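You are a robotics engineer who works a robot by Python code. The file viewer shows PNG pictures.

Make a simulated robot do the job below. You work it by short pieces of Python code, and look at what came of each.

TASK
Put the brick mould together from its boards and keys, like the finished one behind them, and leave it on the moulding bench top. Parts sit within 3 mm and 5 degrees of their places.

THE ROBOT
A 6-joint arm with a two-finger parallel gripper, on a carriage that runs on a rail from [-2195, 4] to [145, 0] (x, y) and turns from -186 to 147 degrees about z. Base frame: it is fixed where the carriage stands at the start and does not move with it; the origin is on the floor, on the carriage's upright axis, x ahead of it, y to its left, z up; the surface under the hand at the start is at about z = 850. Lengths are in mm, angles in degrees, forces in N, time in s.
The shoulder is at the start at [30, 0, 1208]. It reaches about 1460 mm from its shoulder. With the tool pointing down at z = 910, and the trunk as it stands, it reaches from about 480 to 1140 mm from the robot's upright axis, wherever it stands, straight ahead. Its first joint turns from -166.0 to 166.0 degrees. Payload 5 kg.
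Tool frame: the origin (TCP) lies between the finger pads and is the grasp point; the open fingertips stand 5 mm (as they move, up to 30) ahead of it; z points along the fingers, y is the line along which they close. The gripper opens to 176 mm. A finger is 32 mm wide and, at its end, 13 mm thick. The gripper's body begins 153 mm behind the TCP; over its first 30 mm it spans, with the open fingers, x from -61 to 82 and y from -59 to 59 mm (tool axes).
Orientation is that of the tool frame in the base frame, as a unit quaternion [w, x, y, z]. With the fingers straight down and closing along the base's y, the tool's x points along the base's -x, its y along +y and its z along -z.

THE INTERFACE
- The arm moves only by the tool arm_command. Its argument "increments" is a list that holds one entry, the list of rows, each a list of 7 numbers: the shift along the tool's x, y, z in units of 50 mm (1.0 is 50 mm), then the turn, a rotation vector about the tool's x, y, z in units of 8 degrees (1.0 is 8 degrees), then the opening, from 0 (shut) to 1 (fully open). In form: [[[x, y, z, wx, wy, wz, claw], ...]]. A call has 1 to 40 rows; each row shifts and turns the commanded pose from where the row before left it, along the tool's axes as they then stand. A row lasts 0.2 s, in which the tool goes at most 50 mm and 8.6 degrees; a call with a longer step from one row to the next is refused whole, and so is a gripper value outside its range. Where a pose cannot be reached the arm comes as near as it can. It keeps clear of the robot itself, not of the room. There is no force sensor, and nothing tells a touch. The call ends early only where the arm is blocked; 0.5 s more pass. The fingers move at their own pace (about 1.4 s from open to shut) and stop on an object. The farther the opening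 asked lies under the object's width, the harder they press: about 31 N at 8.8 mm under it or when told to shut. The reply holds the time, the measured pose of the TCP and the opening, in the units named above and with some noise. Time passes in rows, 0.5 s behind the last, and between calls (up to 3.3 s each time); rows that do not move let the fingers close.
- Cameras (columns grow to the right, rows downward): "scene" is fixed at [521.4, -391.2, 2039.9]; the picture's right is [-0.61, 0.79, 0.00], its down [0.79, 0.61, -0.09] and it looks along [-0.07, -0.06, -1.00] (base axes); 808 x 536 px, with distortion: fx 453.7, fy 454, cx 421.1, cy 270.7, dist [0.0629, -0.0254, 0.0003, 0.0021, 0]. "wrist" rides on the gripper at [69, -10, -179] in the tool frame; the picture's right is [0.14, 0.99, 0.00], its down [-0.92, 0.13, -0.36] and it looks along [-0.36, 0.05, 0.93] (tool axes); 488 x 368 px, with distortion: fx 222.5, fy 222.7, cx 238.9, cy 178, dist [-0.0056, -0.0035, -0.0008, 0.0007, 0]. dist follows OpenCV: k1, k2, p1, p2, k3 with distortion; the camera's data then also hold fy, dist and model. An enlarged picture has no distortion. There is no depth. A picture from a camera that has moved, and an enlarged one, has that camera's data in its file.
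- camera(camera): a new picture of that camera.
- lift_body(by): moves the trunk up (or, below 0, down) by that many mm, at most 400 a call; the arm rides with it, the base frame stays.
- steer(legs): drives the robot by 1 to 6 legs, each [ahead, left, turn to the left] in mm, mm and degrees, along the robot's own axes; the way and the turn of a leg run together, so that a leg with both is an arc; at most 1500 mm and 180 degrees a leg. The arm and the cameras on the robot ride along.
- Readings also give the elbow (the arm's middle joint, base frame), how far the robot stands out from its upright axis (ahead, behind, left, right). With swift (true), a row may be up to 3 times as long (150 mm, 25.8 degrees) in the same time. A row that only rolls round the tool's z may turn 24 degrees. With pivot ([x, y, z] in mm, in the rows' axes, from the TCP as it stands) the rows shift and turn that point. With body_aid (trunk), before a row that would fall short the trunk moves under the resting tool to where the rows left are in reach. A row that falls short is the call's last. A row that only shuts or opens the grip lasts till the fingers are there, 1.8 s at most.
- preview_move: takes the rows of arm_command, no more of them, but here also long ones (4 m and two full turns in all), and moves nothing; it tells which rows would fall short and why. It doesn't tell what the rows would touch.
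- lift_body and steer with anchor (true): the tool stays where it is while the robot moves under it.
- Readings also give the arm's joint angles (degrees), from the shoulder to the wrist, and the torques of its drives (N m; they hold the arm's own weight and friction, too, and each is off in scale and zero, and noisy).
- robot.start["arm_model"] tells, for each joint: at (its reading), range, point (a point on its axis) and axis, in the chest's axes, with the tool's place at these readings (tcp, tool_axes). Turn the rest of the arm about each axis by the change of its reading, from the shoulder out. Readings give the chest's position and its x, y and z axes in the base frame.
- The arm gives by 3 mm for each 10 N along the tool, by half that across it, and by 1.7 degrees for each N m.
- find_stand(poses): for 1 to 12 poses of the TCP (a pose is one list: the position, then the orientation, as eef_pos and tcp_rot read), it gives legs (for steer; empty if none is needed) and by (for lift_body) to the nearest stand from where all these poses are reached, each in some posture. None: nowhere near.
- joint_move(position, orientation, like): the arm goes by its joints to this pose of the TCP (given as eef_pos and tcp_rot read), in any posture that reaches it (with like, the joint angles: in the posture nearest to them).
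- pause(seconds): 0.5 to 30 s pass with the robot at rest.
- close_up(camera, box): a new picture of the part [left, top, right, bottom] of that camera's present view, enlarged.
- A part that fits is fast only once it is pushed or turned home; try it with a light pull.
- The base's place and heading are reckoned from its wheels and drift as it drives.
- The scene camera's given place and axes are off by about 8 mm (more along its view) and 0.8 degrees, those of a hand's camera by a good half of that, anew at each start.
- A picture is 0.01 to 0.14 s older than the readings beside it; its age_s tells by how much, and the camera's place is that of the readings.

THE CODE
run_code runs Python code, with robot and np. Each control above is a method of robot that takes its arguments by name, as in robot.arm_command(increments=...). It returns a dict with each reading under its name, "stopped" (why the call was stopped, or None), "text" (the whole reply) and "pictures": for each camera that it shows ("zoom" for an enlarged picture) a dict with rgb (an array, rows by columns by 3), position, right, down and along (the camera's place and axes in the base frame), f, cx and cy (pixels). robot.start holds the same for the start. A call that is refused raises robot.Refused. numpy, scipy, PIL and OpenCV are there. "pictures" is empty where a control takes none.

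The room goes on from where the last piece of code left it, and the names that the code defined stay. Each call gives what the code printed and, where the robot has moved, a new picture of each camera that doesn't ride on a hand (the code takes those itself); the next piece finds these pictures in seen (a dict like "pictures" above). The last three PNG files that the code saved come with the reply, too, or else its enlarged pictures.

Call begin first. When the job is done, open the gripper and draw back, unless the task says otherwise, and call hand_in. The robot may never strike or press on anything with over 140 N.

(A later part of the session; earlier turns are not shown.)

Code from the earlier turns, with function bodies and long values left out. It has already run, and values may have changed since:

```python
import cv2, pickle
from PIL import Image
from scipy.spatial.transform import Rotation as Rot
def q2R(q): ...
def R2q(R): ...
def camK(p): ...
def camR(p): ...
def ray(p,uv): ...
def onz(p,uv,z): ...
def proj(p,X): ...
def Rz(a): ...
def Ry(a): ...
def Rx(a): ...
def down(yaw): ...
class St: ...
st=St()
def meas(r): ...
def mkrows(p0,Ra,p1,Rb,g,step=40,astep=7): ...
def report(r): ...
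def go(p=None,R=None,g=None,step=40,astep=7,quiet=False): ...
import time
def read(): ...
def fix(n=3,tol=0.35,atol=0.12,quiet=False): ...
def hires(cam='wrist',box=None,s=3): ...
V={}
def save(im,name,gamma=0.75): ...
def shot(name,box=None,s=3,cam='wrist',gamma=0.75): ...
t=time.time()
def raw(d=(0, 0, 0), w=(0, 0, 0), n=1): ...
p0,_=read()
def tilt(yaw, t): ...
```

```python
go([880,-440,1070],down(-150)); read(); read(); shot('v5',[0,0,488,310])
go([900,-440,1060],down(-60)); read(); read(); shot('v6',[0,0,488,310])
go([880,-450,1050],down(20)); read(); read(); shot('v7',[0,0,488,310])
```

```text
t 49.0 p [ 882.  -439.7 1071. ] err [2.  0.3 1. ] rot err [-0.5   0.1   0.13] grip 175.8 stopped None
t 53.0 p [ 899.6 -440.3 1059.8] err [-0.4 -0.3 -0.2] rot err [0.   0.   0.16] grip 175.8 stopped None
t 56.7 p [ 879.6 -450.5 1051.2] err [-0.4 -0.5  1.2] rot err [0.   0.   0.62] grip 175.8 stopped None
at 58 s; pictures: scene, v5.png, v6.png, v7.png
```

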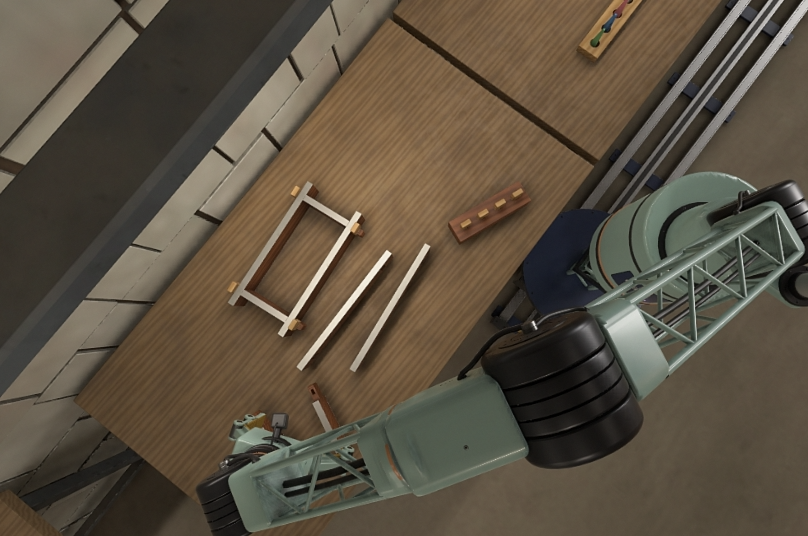

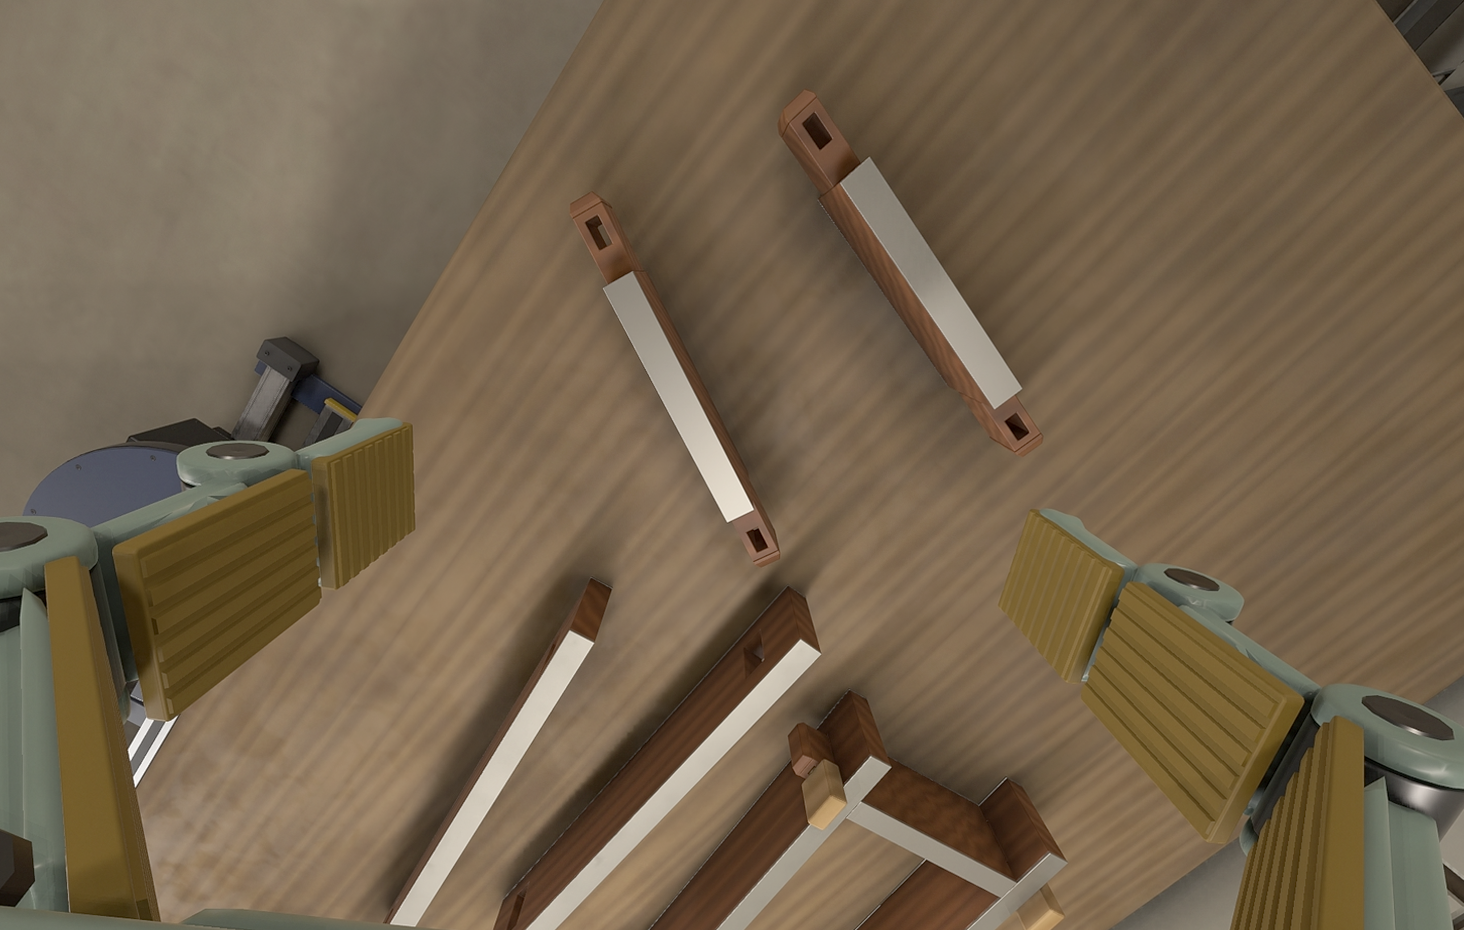

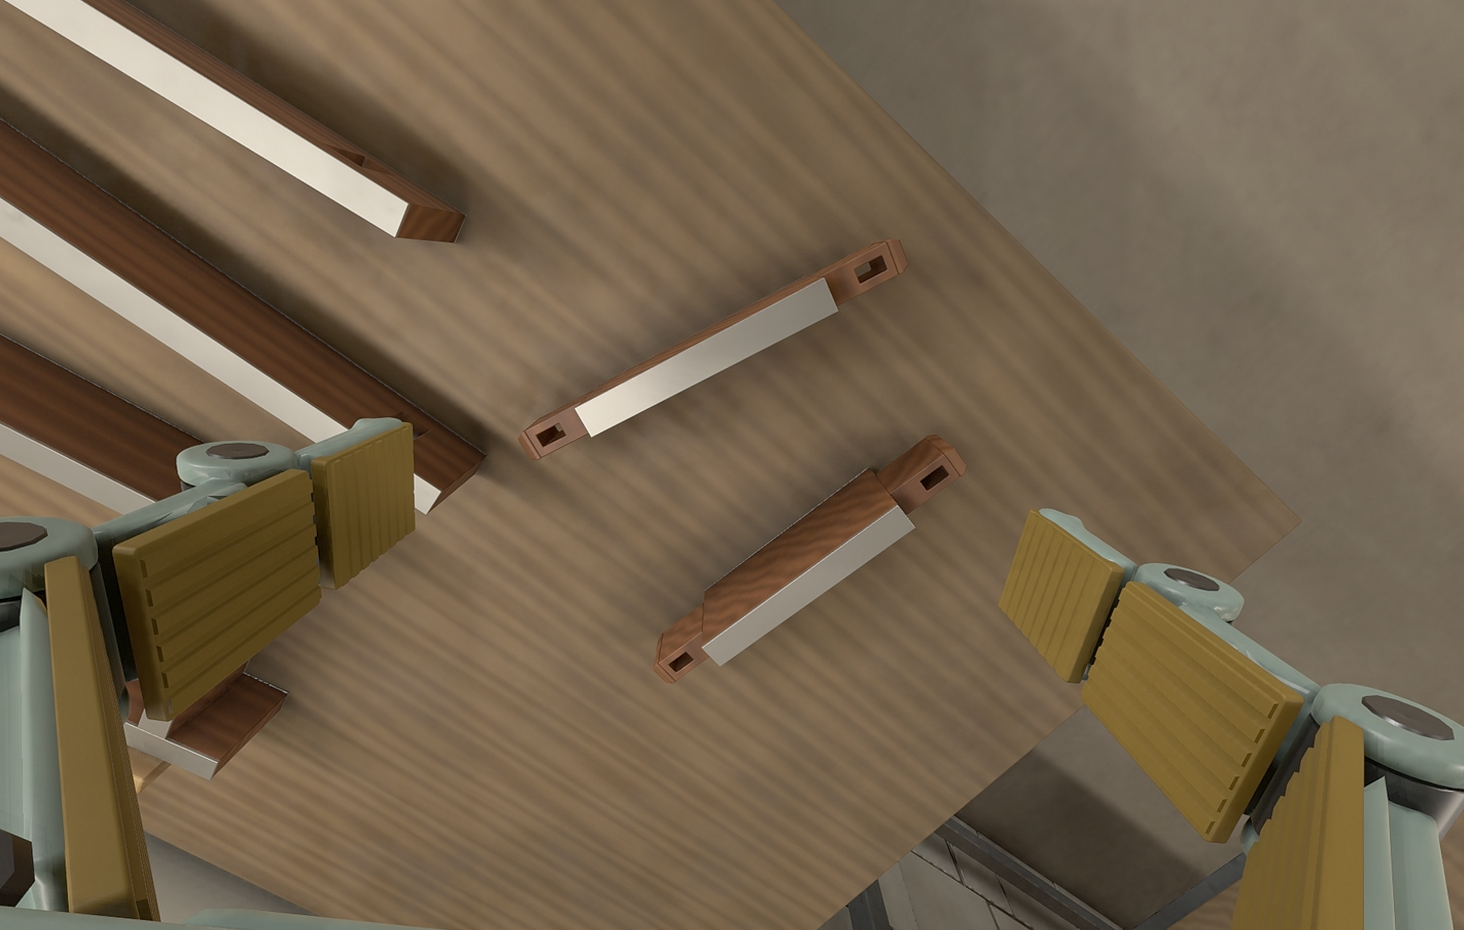

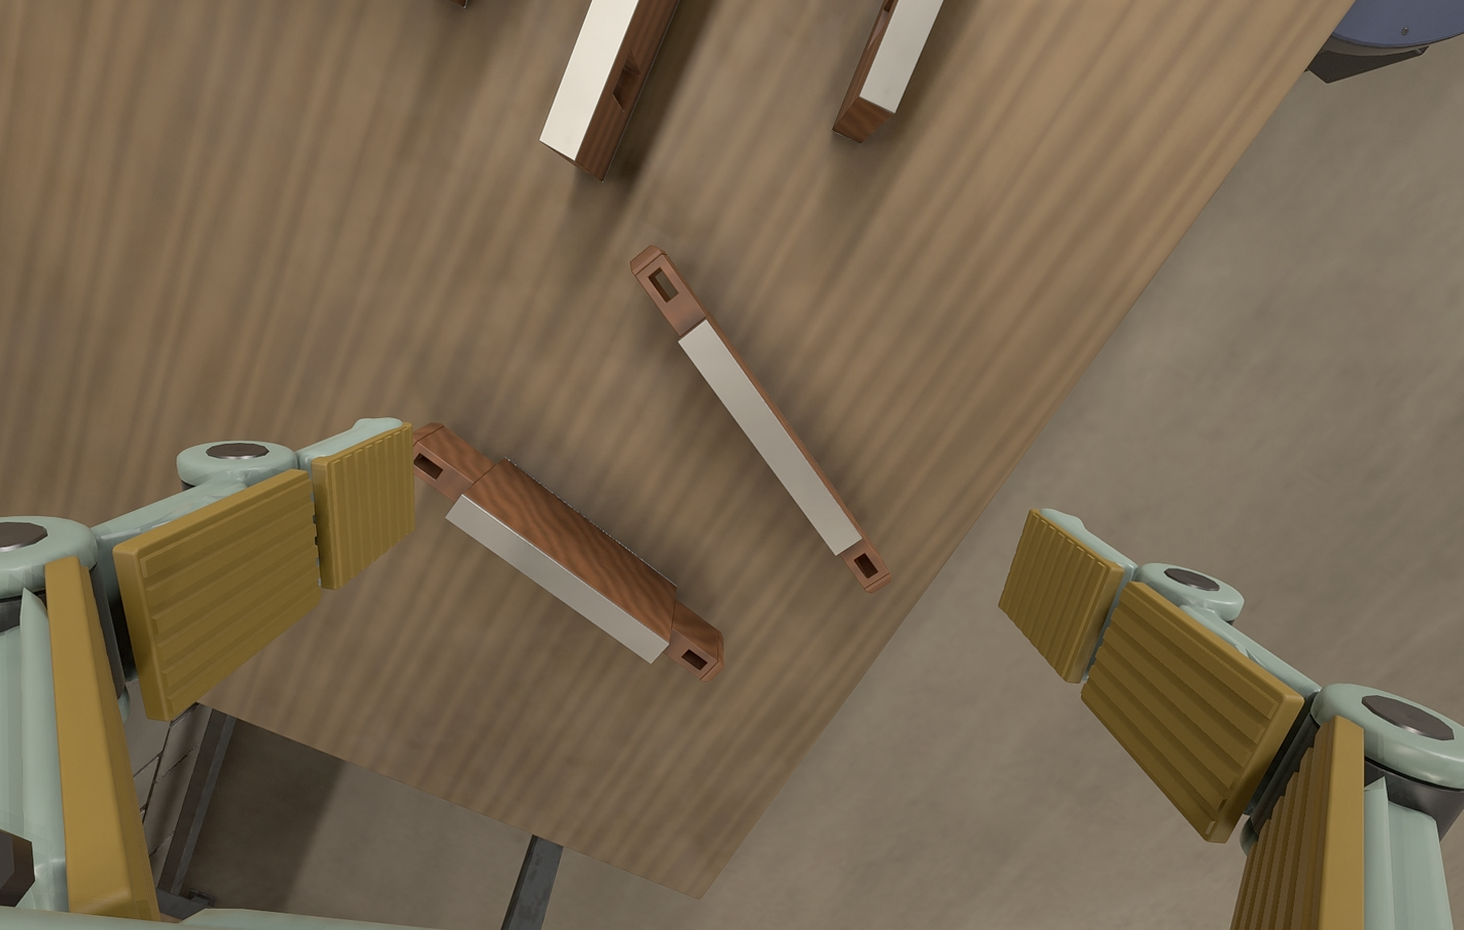

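```python
go([600,-540,1110],down(85)); read(); read(); shot('v8',[0,0,488,310])
go([520,-570,1090],down(0)); read(); read(); shot('v9',[0,0,488,310])
go([260,-520,1080],down(-20)); read(); read(); shot('v10',[0,0,488,310])
```

```text
t 60.2 p [ 599.8 -538.3 1109. ] err [-0.2  1.7 -1. ] rot err [-0.11 -0.56  0.54] grip 175.8 stopped None
t 64.1 p [ 520.5 -571.2 1089.8] err [ 0.5 -1.2 -0.2] rot err [ 0.   -0.57 -0.23] grip 175.8 stopped None
t 67.0 p [ 258.7 -517.9 1076.9] err [-1.3  2.1 -3.1] rot err [-0.27 -0.88 -0.04] grip 175.8 stopped None
at 68 s; pictures: scene, v8.png, v9.png, v10.png
```

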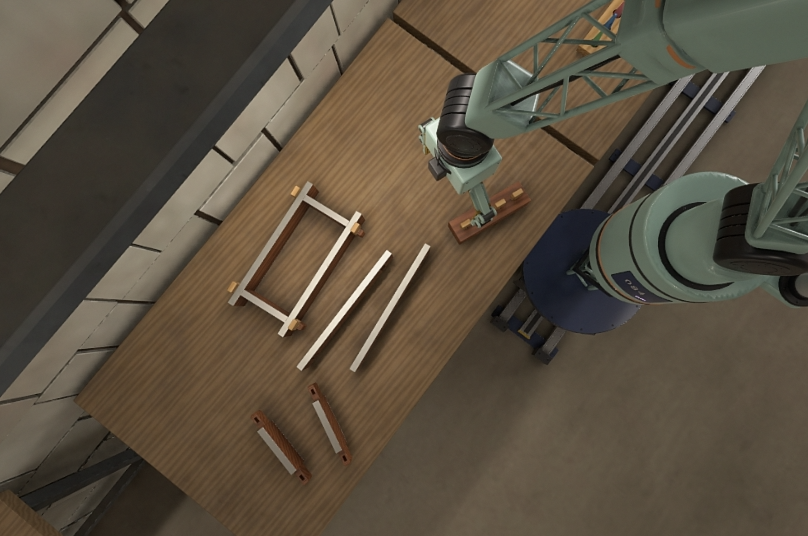

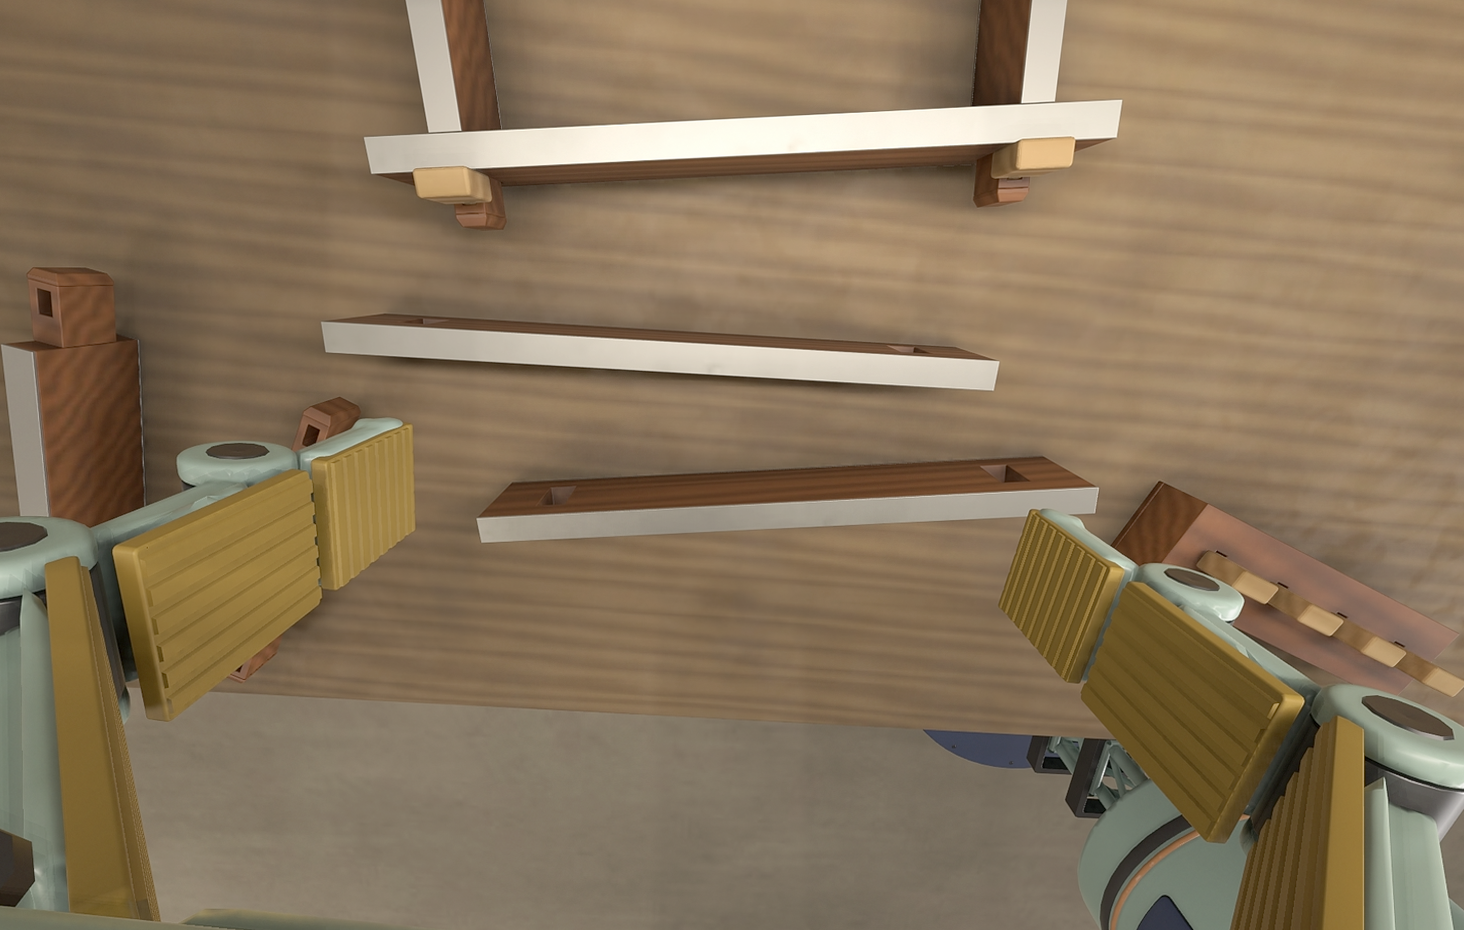

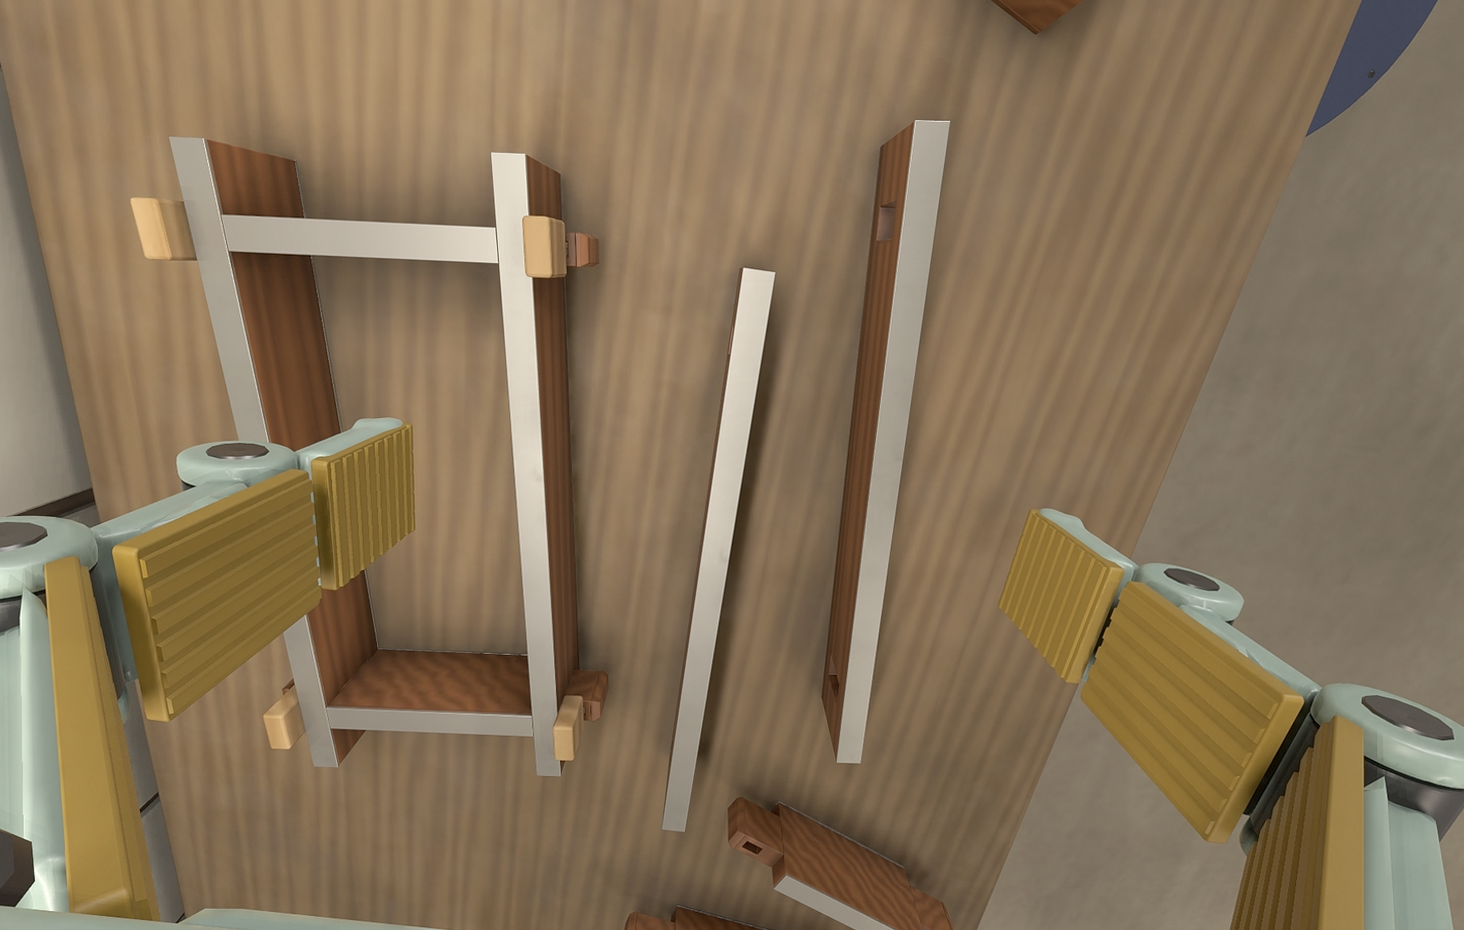

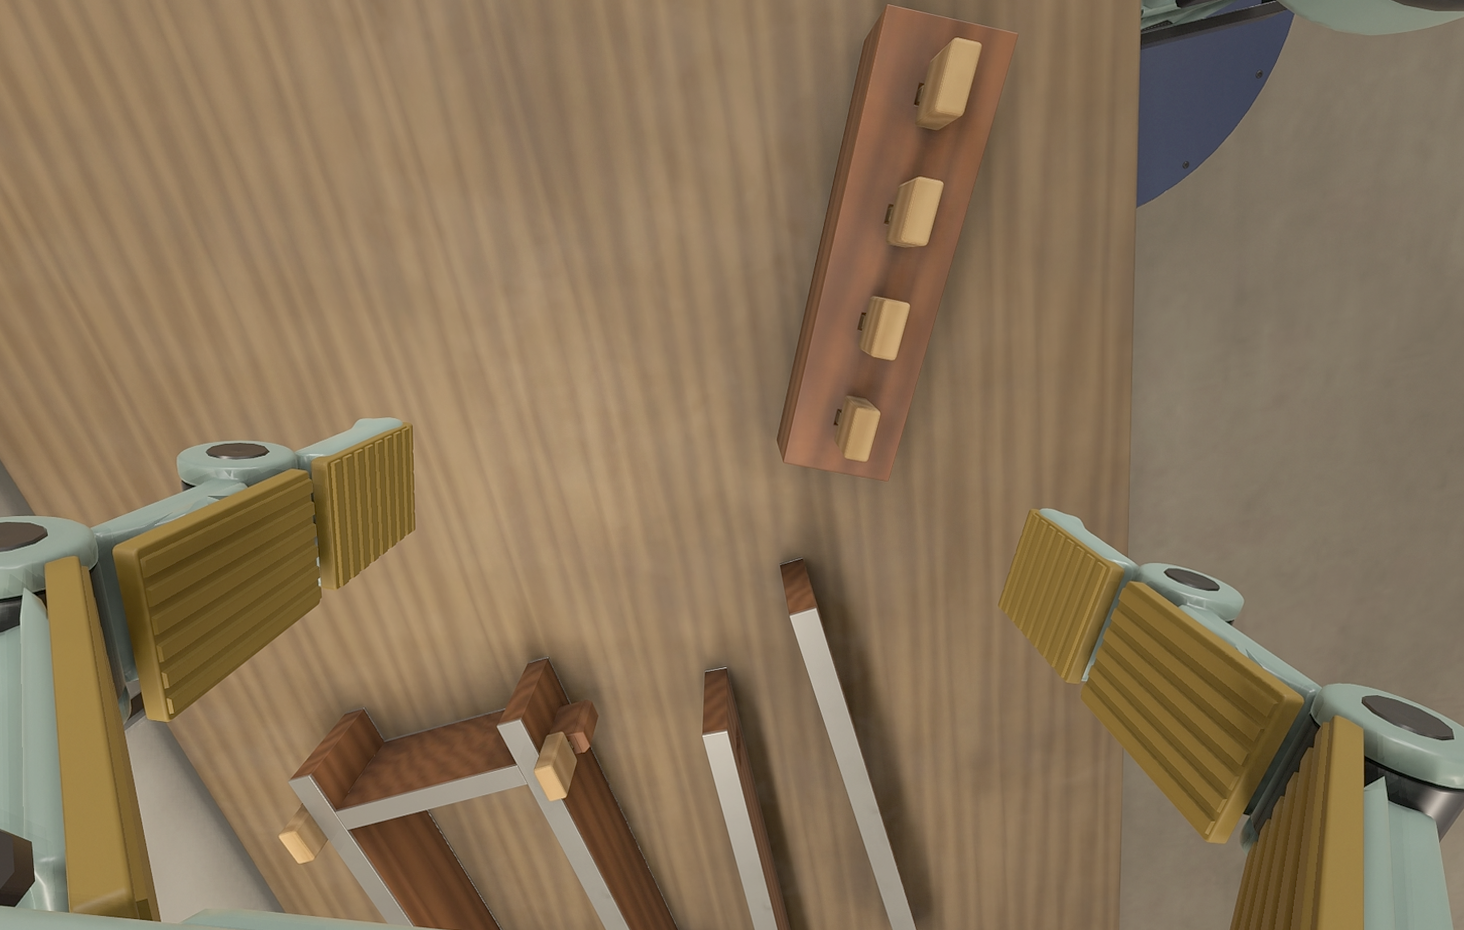

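```python
from scipy.optimize import least_squares
from scipy.ndimage import map_coordinates, gaussian_filter
obs={'v1':{'LB':{(-1,1):(293,282),(-1,-1):(299,314),(1,1):(1003,305),(1,-1):(999,335)},'LA':{(-1,1):(442,432),(-1,-1):(442,458)},'F1':{(-1,1):(388,619),(-1,-1):(390,640),(1,1):(973,641),(1,-1):(969,662)},'F2':{(-1,1):(417,805),(-1,-1):(419,823),(1,1):(935,823),(1,-1):(933,839)}},
'v2':{'LB':{(-1,1):(254,353),(-1,-1):(268,383),(1,1):(1032,389),(1,-1):(1022,417)},'LA':{(-1,1):(438,480),(-1,-1):(442,500)}},
'v3':{'LA':{(-1,1):(421,172),(-1,-1):(421,209),(1,1):(1185,294),(1,-1):(1172,326)}},
'v4':{'LB':{(1,1):(434,295),(1,-1):(465,295),(-1,1):(495,838),(-1,-1):(517,838)},'LA':{(1,1):(657,163),(1,-1):(689,167),(-1,1):(598,767),(-1,-1):(621,768)},'F1':{(1,1):(821,270),(1,-1):(851,271),(-1,1):(769,826),(-1,-1):(791,826)},'F2':{(1,1):(1109,283),(1,-1):(1139,284),(-1,1):(977,834),(-1,-1):(1000,834)}},
'v8':{'LA':{(1,-1):(321,322),(1,1):(325,351),(-1,-1):(999,362),(-1,1):(994,390)},'LB':{(1,-1):(477,518),(1,1):(481,542),(-1,-1):(1098,488),(-1,1):(1095,513)},'F1':{(1,-1):(364,138),(1,1):(370,173),(-1,-1):(1122,100),(-1,1):(1117,136)}},
'v9':{'LB':{(-1,-1):(915,121),(-1,1):(950,121),(1,-1):(837,763),(1,1):(860,763)},'LA':{(-1,-1):(743,268),(-1,1):(775,272),(1,-1):(663,829),(1,1):(684,831)},'F1':{(-1,-1):(492,153),(-1,1):(526,154),(1,-1):(537,775),(1,1):(561,776)},'F2':{(-1,-1):(170,137),(-1,1):(205,139),(1,-1):(314,766),(1,1):(338,767)}},
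'v6':{'S1':{(-1,1):(576,408),(-1,-1):(591,436),(1,1):(825,279),(1,-1):(838,310)},'S2':{(-1,1):(702,645),(-1,-1):(721,666),(1,1):(898,506),(1,-1):(915,526)}},
'v7':{'S1':{(-1,-1):(679,342),(-1,1):(707,320),(1,-1):(837,555),(1,1):(862,538)},'S2':{(-1,-1):(446,517),(-1,1):(463,495),(1,-1):(652,663),(1,1):(669,645)}}}
def corr(v,he):
    R=camR(v); Rn=R@Rot.from_rotvec(np.radians(he[3:6])).as_matrix()
    d=dict(v); d['position']=v['position']+R@he[:3]; d['right'],d['down'],d['along']=Rn.T
    if len(he)>6: d['f']=v['f']*(1+he[6]/100)
    return d
def pj(v,X):
    Xc=(np.array(X,float).reshape(-1,3)-v['position'])@np.array([v['right'],v['down'],v['along']]).T
    return Xc[:,:2]/Xc[:,2:]*v['f']+[v['cx'],v['cy']]
names=['LA','LB','F1','F2','S1','S2']
x0=np.r_[np.zeros(6),[626,-545,1, 553,-459,7, 591,-646,6, 610,-790,6, 868,-408,64, 980,-464,78],[350,18,125,18,920]]
def unpack(x):
    P={n:x[6+3*i:9+3*i] for i,n in enumerate(names)}
    return x[:6],P,x[24:]
def corner(P,D,n,u,v):
    L,T=(D[0],D[1]) if n[0]!='S' else (D[2],D[3])
    return np.r_[P[n][:2],D[4]]+Rz(P[n][2])@[u*L/2,v*T/2,0]
def res(x):
    he,P,D=unpack(x); o=[]
    for vn,ob in obs.items():
        c=corr(V[vn],he)
        for n,cs in ob.items():
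            for (u,v),uv in cs.items(): o+=list(pj(c,corner(P,D,n,u,v))[0]-uv)
    return np.array(o)
s=least_squares(res,x0); print(unpack(s.x),np.sqrt(np.mean(s.fun**2)))
k=0
for vn,ob in obs.items():
    n=sum(len(c) for c in ob.values())*2; f=s.fun[k:k+n].reshape(-1,2); k+=n; print(vn,f.mean(0),f.std(0))
for vn,v in V.items(): print(vn,v['tR'].T@(v['position']-v['tp']),np.degrees(Rot.from_matrix(v['tR'].T@camR(v)).as_rotvec()))
X0=s.x
```

```text
(array([ 0.43,  2.47,  2.44, -0.24, -0.32,  0.01]), {'LA': array([ 632.56, -563.94,   -0.19]), 'LB': array([ 559.69, -477.79,    6.05]), 'F1': array([ 598.15, -667.63,    5.42]), 'F2': array([ 611.73, -812.95,    5.46]), 'S1': array([ 877.05, -422.73,   64.5 ]), 'S2': array([ 991.24, -483.54,   77.59])}, array([358.36,  15.15, 129.15,  15.15, 922.27])) 1.4210012822428197
v1 [-0.36  2.  ] [0.63 0.6 ]
v2 [ 0.43 -0.47] [1.62 0.73]
v3 [-1.85  1.31] [0.33 0.41]
v4 [-1.44 -0.73] [1.28 1.22]
v8 [-0.12 -1.49] [0.81 0.48]
v9 [ 1.85 -0.53] [0.64 0.53]
v6 [-0.45  0.97] [0.56 0.93]
v7 [0.95 0.23] [0.42 0.34]
v1 [  67.33   -9.43 -180.63] [-17.31 -15.06  81.14]
v2 [  67.26   -9.83 -182.69] [-17.46 -15.15  81.01]
v3 [  69.6   -10.94 -180.15] [-17.53 -15.11  81.16]
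v4 [  68.08   -7.46 -179.35] [-17.7  -15.14  81.25]
v5 [  68.56   -6.96 -180.64] [-17.51 -15.37  81.19]
v6 [  68.57   -9.56 -181.88] [-17.51 -15.13  80.99]
v7 [  68.36  -10.91 -181.46] [-17.45 -15.08  81.06]
v8 [  70.15  -10.23 -180.39] [-17.4  -15.07  80.88]
v9 [  69.18  -11.16 -180.76] [-17.35 -15.44  81.14]
v10 [  69.26   -9.47 -181.07] [-17.61 -15.2   81.01]
at 68 s; pictures: none, as the robot has not moved
```

```python
def chan(v):
    if 'B' not in v: v['B']=gaussian_filter(v['rgb'][...,2].astype(float),0.7)
    return v['B']
def edgepts(v,c,A,B,Cin,n=None,rng=6,minc=25,margin=3):
    # sub-pixel points on the edge A-B of a bright strip whose inside is at Cin
    a,b,ci=pj(c,[A,B,Cin]); L=np.linalg.norm(b-a)
    if L<8 or L>4000: return np.zeros((0,2))
    t=(b-a)/L; nn=np.array([-t[1],t[0]])
    if (ci-a)@nn<0: nn=-nn
    n=n or int(np.clip(L/12,4,40))
    im=chan(v); H,W=im.shape; out=[]
    s=np.arange(-rng-3,rng+3.01,0.25)
    for k in np.linspace(margin+1,L-margin-1,n):
        q=a+t*k; P=q+s[:,None]*nn
        if P.min()<3 or P[:,0].max()>W-4 or P[:,1].max()>H-4: continue
        pr=np.mean([map_coordinates(im,[(P+t*o)[:,1],(P+t*o)[:,0]],order=1) for o in(-1,0,1)],axis=0)
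        g=np.gradient(pr); i=12+np.argmax(g[12:-12])
        lo,hi=pr[i-10],pr[i+10]
        if hi-lo<minc: continue
        pin=(P[i+10]+nn*1).round().astype(int); col=v['rgb'][min(pin[1],H-1),min(pin[0],W-1)].astype(float)
        if col[2]<0.8*col[0] or col[1]>col[0]*1.04: continue
        w=g[i-8:i+9].clip(0)**2; out.append(q+nn*(w@s[i-8:i+9]/w.sum()))
    return np.array(out).reshape(-1,2)
def ldist(c,A,B,pts):
    a,b=pj(c,[A,B]); t=(b-a)/np.linalg.norm(b-a); return (pts-a)@np.array([-t[1],t[0]])
ED=[((-1,-1),(1,-1)),((1,-1),(1,1)),((1,1),(-1,1)),((-1,1),(-1,-1))]
vs=['v%d'%i for i in range(1,11)]
he,P,D=unpack(X0); E=[]
for vn in vs:
    c=corr(V[vn],he)
    for n in names:
        for e in ED:
            A,B=corner(P,D,n,*e[0]),corner(P,D,n,*e[1])
            if min((A-c['position'])@c['along'],(B-c['position'])@c['along'])<50: continue
            pts=edgepts(V[vn],c,A,B,corner(P,D,n,0,0))
            if len(pts)>=3: E.append((vn,n,e,pts))
print(len(E),sum(len(e[3]) for e in E))
Tm=np.mean([V[v]['tR'].T@(V[v]['position']-V[v]['tp']) for v in vs],0)
Rm=Rot.from_matrix([V[v]['tR'].T@camR(V[v]) for v in vs]).mean().as_matrix()
def viatcp(v):
    d=dict(v); d['position']=v['tp']+v['tR']@Tm; d['right'],d['down'],d['along']=(v['tR']@Rm).T; return d
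def res2(x,mode,free=False):
    he,P,D=unpack(x); o=[]; C={}
    for i,vn in enumerate(vs):
        h=he+(x[29+6*i:35+6*i] if free else 0)
        C[vn]=corr(V[vn] if mode=='cam' else viatcp(V[vn]),h)
    for vn,n,e,pts in E:
        o.append(ldist(C[vn],corner(P,D,n,*e[0]),corner(P,D,n,*e[1]),pts)/np.sqrt(len(pts))*2)
    if free: o.append((x[29:].reshape(-1,6)/[1,1,1,.15,.15,.15]).ravel()*0.3)
    return np.concatenate(o)
for mode in['cam','tcp']:
    s=least_squares(res2,X0,args=(mode,),loss='soft_l1',f_scale=0.5); print(mode,unpack(s.x),s.cost)
    s=least_squares(res2,np.r_[s.x,np.zeros(60)],args=(mode,True),loss='soft_l1',f_scale=0.3); print(unpack(s.x[:29]),s.cost); print(s.x[29:].reshape(-1,6))
    globals()['X_'+mode]=s.x
```

```text
167 2701
cam (array([ 0.  ,  3.89, -1.44, -0.24, -0.26, -0.17]), {'LA': array([ 632.58, -563.23,   -0.  ]), 'LB': array([ 559.26, -477.11,    6.36]), 'F1': array([ 598.53, -667.47,    5.57]), 'F2': array([ 612.51, -812.65,    5.46]), 'S1': array([ 876.49, -423.85,   64.73]), 'S2': array([ 990.96, -484.41,   78.01])}, array([359.4 ,  15.82, 129.78,  16.15, 925.6 ])) 434.04898583251065
(array([ 0.  ,  2.81,  0.48, -0.29, -0.29, -0.17]), {'LA': array([ 632.17, -563.25,    0.  ]), 'LB': array([ 558.94, -477.24,    6.29]), 'F1': array([ 598.21, -667.31,    5.59]), 'F2': array([ 612.36, -812.39,    5.58]), 'S1': array([ 876.17, -424.28,   64.69]), 'S2': array([ 990.41, -484.83,   77.84])}, array([359.63,  15.8 , 129.5 ,  16.1 , 923.95])) 23.740766593990895
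[[ 0.41  0.85 -0.44  0.01 -0.03 -0.08]
 [ 0.42 -0.47  1.12 -0.02  0.    0.05]
 [-0.18  0.34 -1.11 -0.04 -0.04 -0.01]
 [-0.64  0.04 -1.65  0.05 -0.07  0.01]
 [-0.23 -0.91 -0.03 -0.03  0.04 -0.14]
 [-0.8   0.78  0.71 -0.05 -0.04  0.11]
 [ 0.21 -0.36  0.23  0.11  0.03 -0.05]
 [ 0.35  0.4  -0.09  0.04  0.06  0.05]
 [ 1.33 -0.61 -0.12 -0.02  0.13 -0.04]
 [-0.65 -0.03  0.93 -0.04 -0.07  0.06]]
tcp (array([ 0.57,  1.07,  2.48, -0.3 , -0.31, -0.3 ]), {'LA': array([ 632.53, -562.  ,    0.05]), 'LB': array([ 558.82, -475.89,    6.36]), 'F1': array([ 598.63, -666.18,    5.65]), 'F2': array([ 613.44, -811.39,    5.76]), 'S1': array([ 876.07, -422.48,   64.97]), 'S2': array([ 990.86, -482.98,   77.91])}, array([360.17,  15.88, 129.79,  16.11, 920.87])) 253.4504396115257
(array([-0.06,  1.83,  2.19, -0.29, -0.23, -0.3 ]), {'LA': array([ 632.3 , -562.3 ,    0.15]), 'LB': array([ 558.91, -476.53,    6.43]), 'F1': array([ 598.63, -666.37,    5.73]), 'F2': array([ 613.13, -811.31,    5.73]), 'S1': array([ 875.76, -422.83,   64.84]), 'S2': array([ 990.07, -483.05,   77.98])}, array([359.36,  15.79, 129.41,  16.09, 922.16])) 23.935790285385
[[ 0.44  1.45  0.22  0.21 -0.07 -0.04]
 [-0.2   0.44 -0.88  0.    0.05  0.01]
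 [-0.89 -1.46 -0.94 -0.01  0.    0.07]
 [ 0.17  0.27  0.19 -0.05  0.04  0.21]
 [ 0.69 -0.77  0.35 -0.14 -0.08 -0.04]
 [-0.23  0.16 -0.5  -0.03  0.02  0.03]
 [ 0.25  0.43  0.05  0.17  0.07 -0.07]
 [-0.29 -0.17  0.35  0.16  0.11 -0.14]
 [ 0.37 -0.72  0.06 -0.06 -0.15 -0.02]
 [-0.4   0.15  0.79 -0.12 -0.02  0.02]]
at 68 s; pictures: none, as the robot has not moved
```

```python
go([520,-560,1100],down(-20)); go([520,-540,1020],down(-20)); read(); read()
def zz(box): return robot.close_up(camera='wrist',box=box)['pictures']['zoom']
box=[200,20,322,112]
z0=zz(box); p0,Ra=meas(st.last); Image.fromarray(z0['rgb']).save('z.png')
def shift(a,b):
    A=a['rgb'].mean(2).astype(np.float32); B=b['rgb'].mean(2).astype(np.float32)
    M=np.eye(2,3,dtype=np.float32)
    _,M=cv2.findTransformECC(A,B,M,cv2.MOTION_TRANSLATION,(3,100,1e-6),None,5); return M[:,2]
cen=np.array([244,184.]); Xc=onz(z0,[cen],922)[0]
cum=np.zeros(3)
for d in [(0,0,0)]+[(0.5,0,0)]*6+[(-0.5,0,0)]*6+[(0,0.5,0)]*6+[(0,-0.5,0)]*6:
    raw(d); cum+=d; p,R=read(); z=zz(box); sh=shift(z0,z)
    true=Xc-onz(z0,[cen+sh],922)[0]
    pred=onz(z,[cen],922)[0]-Xc
    print(cum[:2],'tcp',p-p0,'cam',z['position']-z0['position'],'camhit',pred[:2],'pic',true[:2])
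```

```text
t 69.9 p [ 520.2 -562.2 1100.9] err [ 0.2 -2.2  0.9] rot err [-0.03  0.47 -0.04] grip 175.8 stopped None
t 70.9 p [ 517.  -541.6 1022. ] err [-3.  -1.6  2. ] rot err [-0.27 -0.19 -0.04] grip 175.8 stopped None
[0. 0.] tcp [-0.1  0.   0. ] cam [0. 0. 0.] camhit [-0.   -0.01] pic [-0.02 -0.  ]
[0.5 0. ] tcp [ 2.5  0.  -1.7] cam [ 1.7 -0.2 -0.3] camhit [ 1.65 -0.91] pic [2.05 0.41]
[1. 0.] tcp [ 3.3  1.3 -1.2] cam [ 2.8  1.2 -0.5] camhit [2.65 0.52] pic [3.09 1.28]
[1.5 0. ] tcp [ 3.3  1.3 -1.2] cam [ 2.7  1.2 -0.5] camhit [2.57 0.53] pic [3.09 1.28]
[2. 0.] tcp [ 6.   1.7 -1.3] cam [ 3.9  0.  -0.8] camhit [ 3.71 -0.29] pic [4.41 1.08]
[2.5 0. ] tcp [ 6.3  2.7 -0.2] cam [3.8 0.8 0. ] camhit [3.71 0.62] pic [5.14 1.68]
[3. 0.] tcp [7.1 1.6 0.2] cam [ 5.7  0.8 -0.7] camhit [5.53 0.54] pic [5.7  0.91]
[2.5 0. ] tcp [7.1 1.6 0.2] cam [ 5.7  0.8 -0.7] camhit [5.54 0.53] pic [5.69 0.91]
[2. 0.] tcp [ 4.8  0.6 -3.1] cam [ 4.4  0.2 -1.8] camhit [ 4.25 -0.53] pic [5.01 0.16]
[1.5 0. ] tcp [ 4.8  0.6 -3.1] cam [ 4.4  0.3 -1.8] camhit [ 4.25 -0.43] pic [5.01 0.22]
[1. 0.] tcp [ 4.5  1.2 -0.6] cam [ 3.7  0.7 -0.7] camhit [3.96 0.36] pic [3.87 1.18]
[0.5 0. ] tcp [ 4.5  1.2 -0.6] cam [ 3.7  0.7 -0.8] camhit [3.96 0.37] pic [3.86 1.16]
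[0. 0.] tcp [ 4.4  0.7 -1.2] cam [ 3.4 -0.3 -0.9] camhit [ 3.34 -0.08] pic [3.14 0.54]
[0.  0.5] tcp [ 3.4  2.9 -3. ] cam [ 2.8  0.9 -2.5] camhit [2.45 0.44] pic [2.59 1.25]
[0. 1.] tcp [ 3.5  2.9 -3. ] cam [ 2.8  0.9 -2.5] camhit [2.45 0.44] pic [2.6  1.25]
[0.  1.5] tcp [ 4.   3.1 -2.5] cam [ 2.1  3.  -0.8] camhit [1.99 2.28] pic [2.78 2.64]
[0. 2.] tcp [ 4.   3.1 -2.5] cam [ 2.1  2.9 -0.8] camhit [1.99 2.19] pic [2.79 2.62]
[0.  2.5] tcp [ 4.7  4.6 -2.9] cam [ 2.  4. -2.] camhit [1.89 2.62] pic [2.95 4.02]
[0. 3.] tcp [ 4.7  4.6 -3. ] cam [ 2.   3.9 -2. ] camhit [1.89 2.52] pic [2.95 3.98]
[0.  2.5] tcp [ 3.2  4.7 -2.4] cam [ 2.9  3.  -1.6] camhit [2.71 2.38] pic [2.21 3.41]
[0. 2.] tcp [ 3.2  4.7 -2.4] cam [ 2.9  3.  -1.6] camhit [2.7  2.38] pic [2.21 3.4 ]
[0.  1.5] tcp [ 3.5  3.3 -2.6] cam [ 2.3  3.5 -1.2] camhit [2.31 2.95] pic [2.79 2.6 ]
[0. 1.] tcp [ 3.5  3.3 -2.6] cam [ 2.3  3.5 -1.2] camhit [2.3  2.95] pic [2.78 2.63]
[0.  0.5] tcp [ 3.6  3.3 -2.6] cam [ 2.   1.8 -2.9] camhit [1.64 1.01] pic [2.79 2.53]
[0. 0.] tcp [ 4.4  2.2 -2.9] cam [ 2.1  1.4 -1. ] camhit [2.11 1.11] pic [3.36 1.79]
at 94 s; pictures: scene, z.png
```

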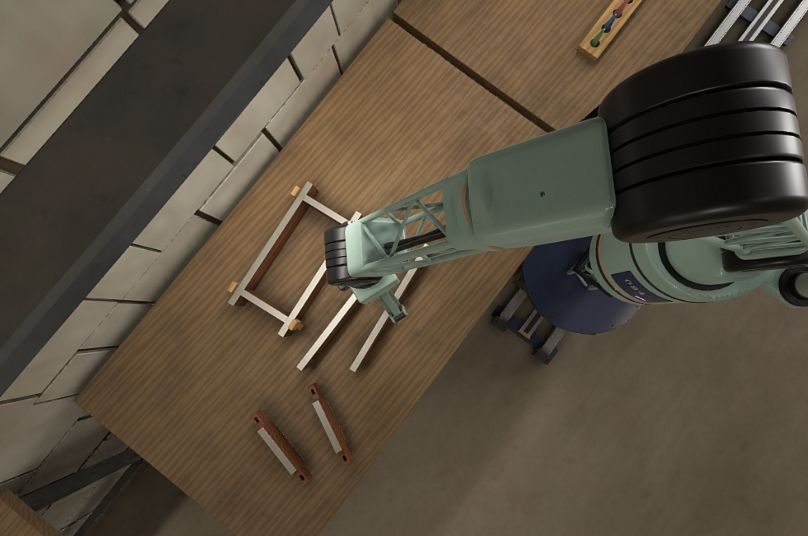

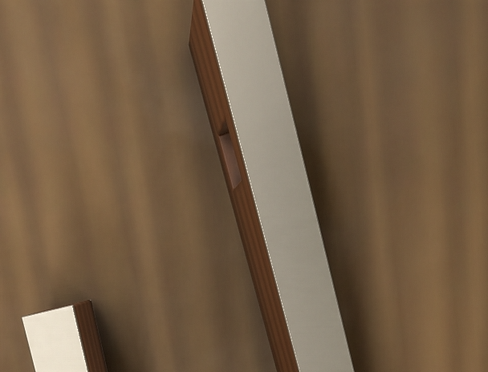

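```python
go([600,-500,1060],down(-60)); go([700,-450,1040],tilt(-85,45)); go([700,-450,985],step=15); read(); read(); shot('m1',[40,0,448,290],s=3.6)
go([700,-450,1050]); go([850,-420,1050],tilt(-25,40)); go([860,-420,985],step=15); read(); read(); shot('m2',[40,0,448,290],s=3.6)
go([860,-420,1060]); go([600,-620,1060],tilt(0,40)); go([480,-690,1060]); go([440,-690,1010],step=15); read(); read(); shot('m3',[100,0,400,220],s=5)
```

```text
t 96.1 p [ 601.  -499.9 1060.5] err [1.  0.1 0.5] rot err [-0.37 -0.18  0.16] grip 175.8 stopped None
t 98.3 p [ 700.4 -449.6 1041.6] err [0.4 0.4 1.6] rot err [ 0.16 -0.37  0.24] grip 175.8 stopped None
t 99.6 p [ 702.1 -448.6  986.1] err [2.1 1.4 1.1] rot err [-0.02 -0.26  0.11] grip 175.8 stopped None
t 101.5 p [ 699.7 -448.6 1052.1] err [-0.3  1.4  2.1] rot err [ 0.24 -0.35  0.06] grip 175.8 stopped None
t 103.8 p [ 836.7 -423.5 1054.4] err [-13.3  -3.5   4.4] rot err [-0.78  0.03 -5.75] grip 175.8 stopped None
t 105.4 p [ 848.6 -422.4  986. ] err [-11.4  -2.4   1. ] rot err [-1.08  0.28 -6.16] grip 175.8 stopped None
t 107.3 p [ 847.  -424.9 1062.1] err [-13.   -4.9   2.1] rot err [-0.65  0.12 -5.73] grip 175.8 stopped None
t 107.9 p [ 837.3 -430.5 1063.6] err [237.3 189.5   3.6] rot err [ -1.49  -0.1  -30.15] grip 175.8 stopped None
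t 108.7 p [ 793.9 -429.5 1063.6] err [313.9 260.5   3.6] rot err [ -1.94   0.45 -30.95] grip 175.8 stopped None
t 110.2 p [ 758.1 -407.7 1014. ] err [318.1 282.3   4. ] rot err [ -3.06   1.17 -32.02] grip 175.8 stopped None
at 111 s; pictures: scene, m1.png, m2.png, m3.png
```

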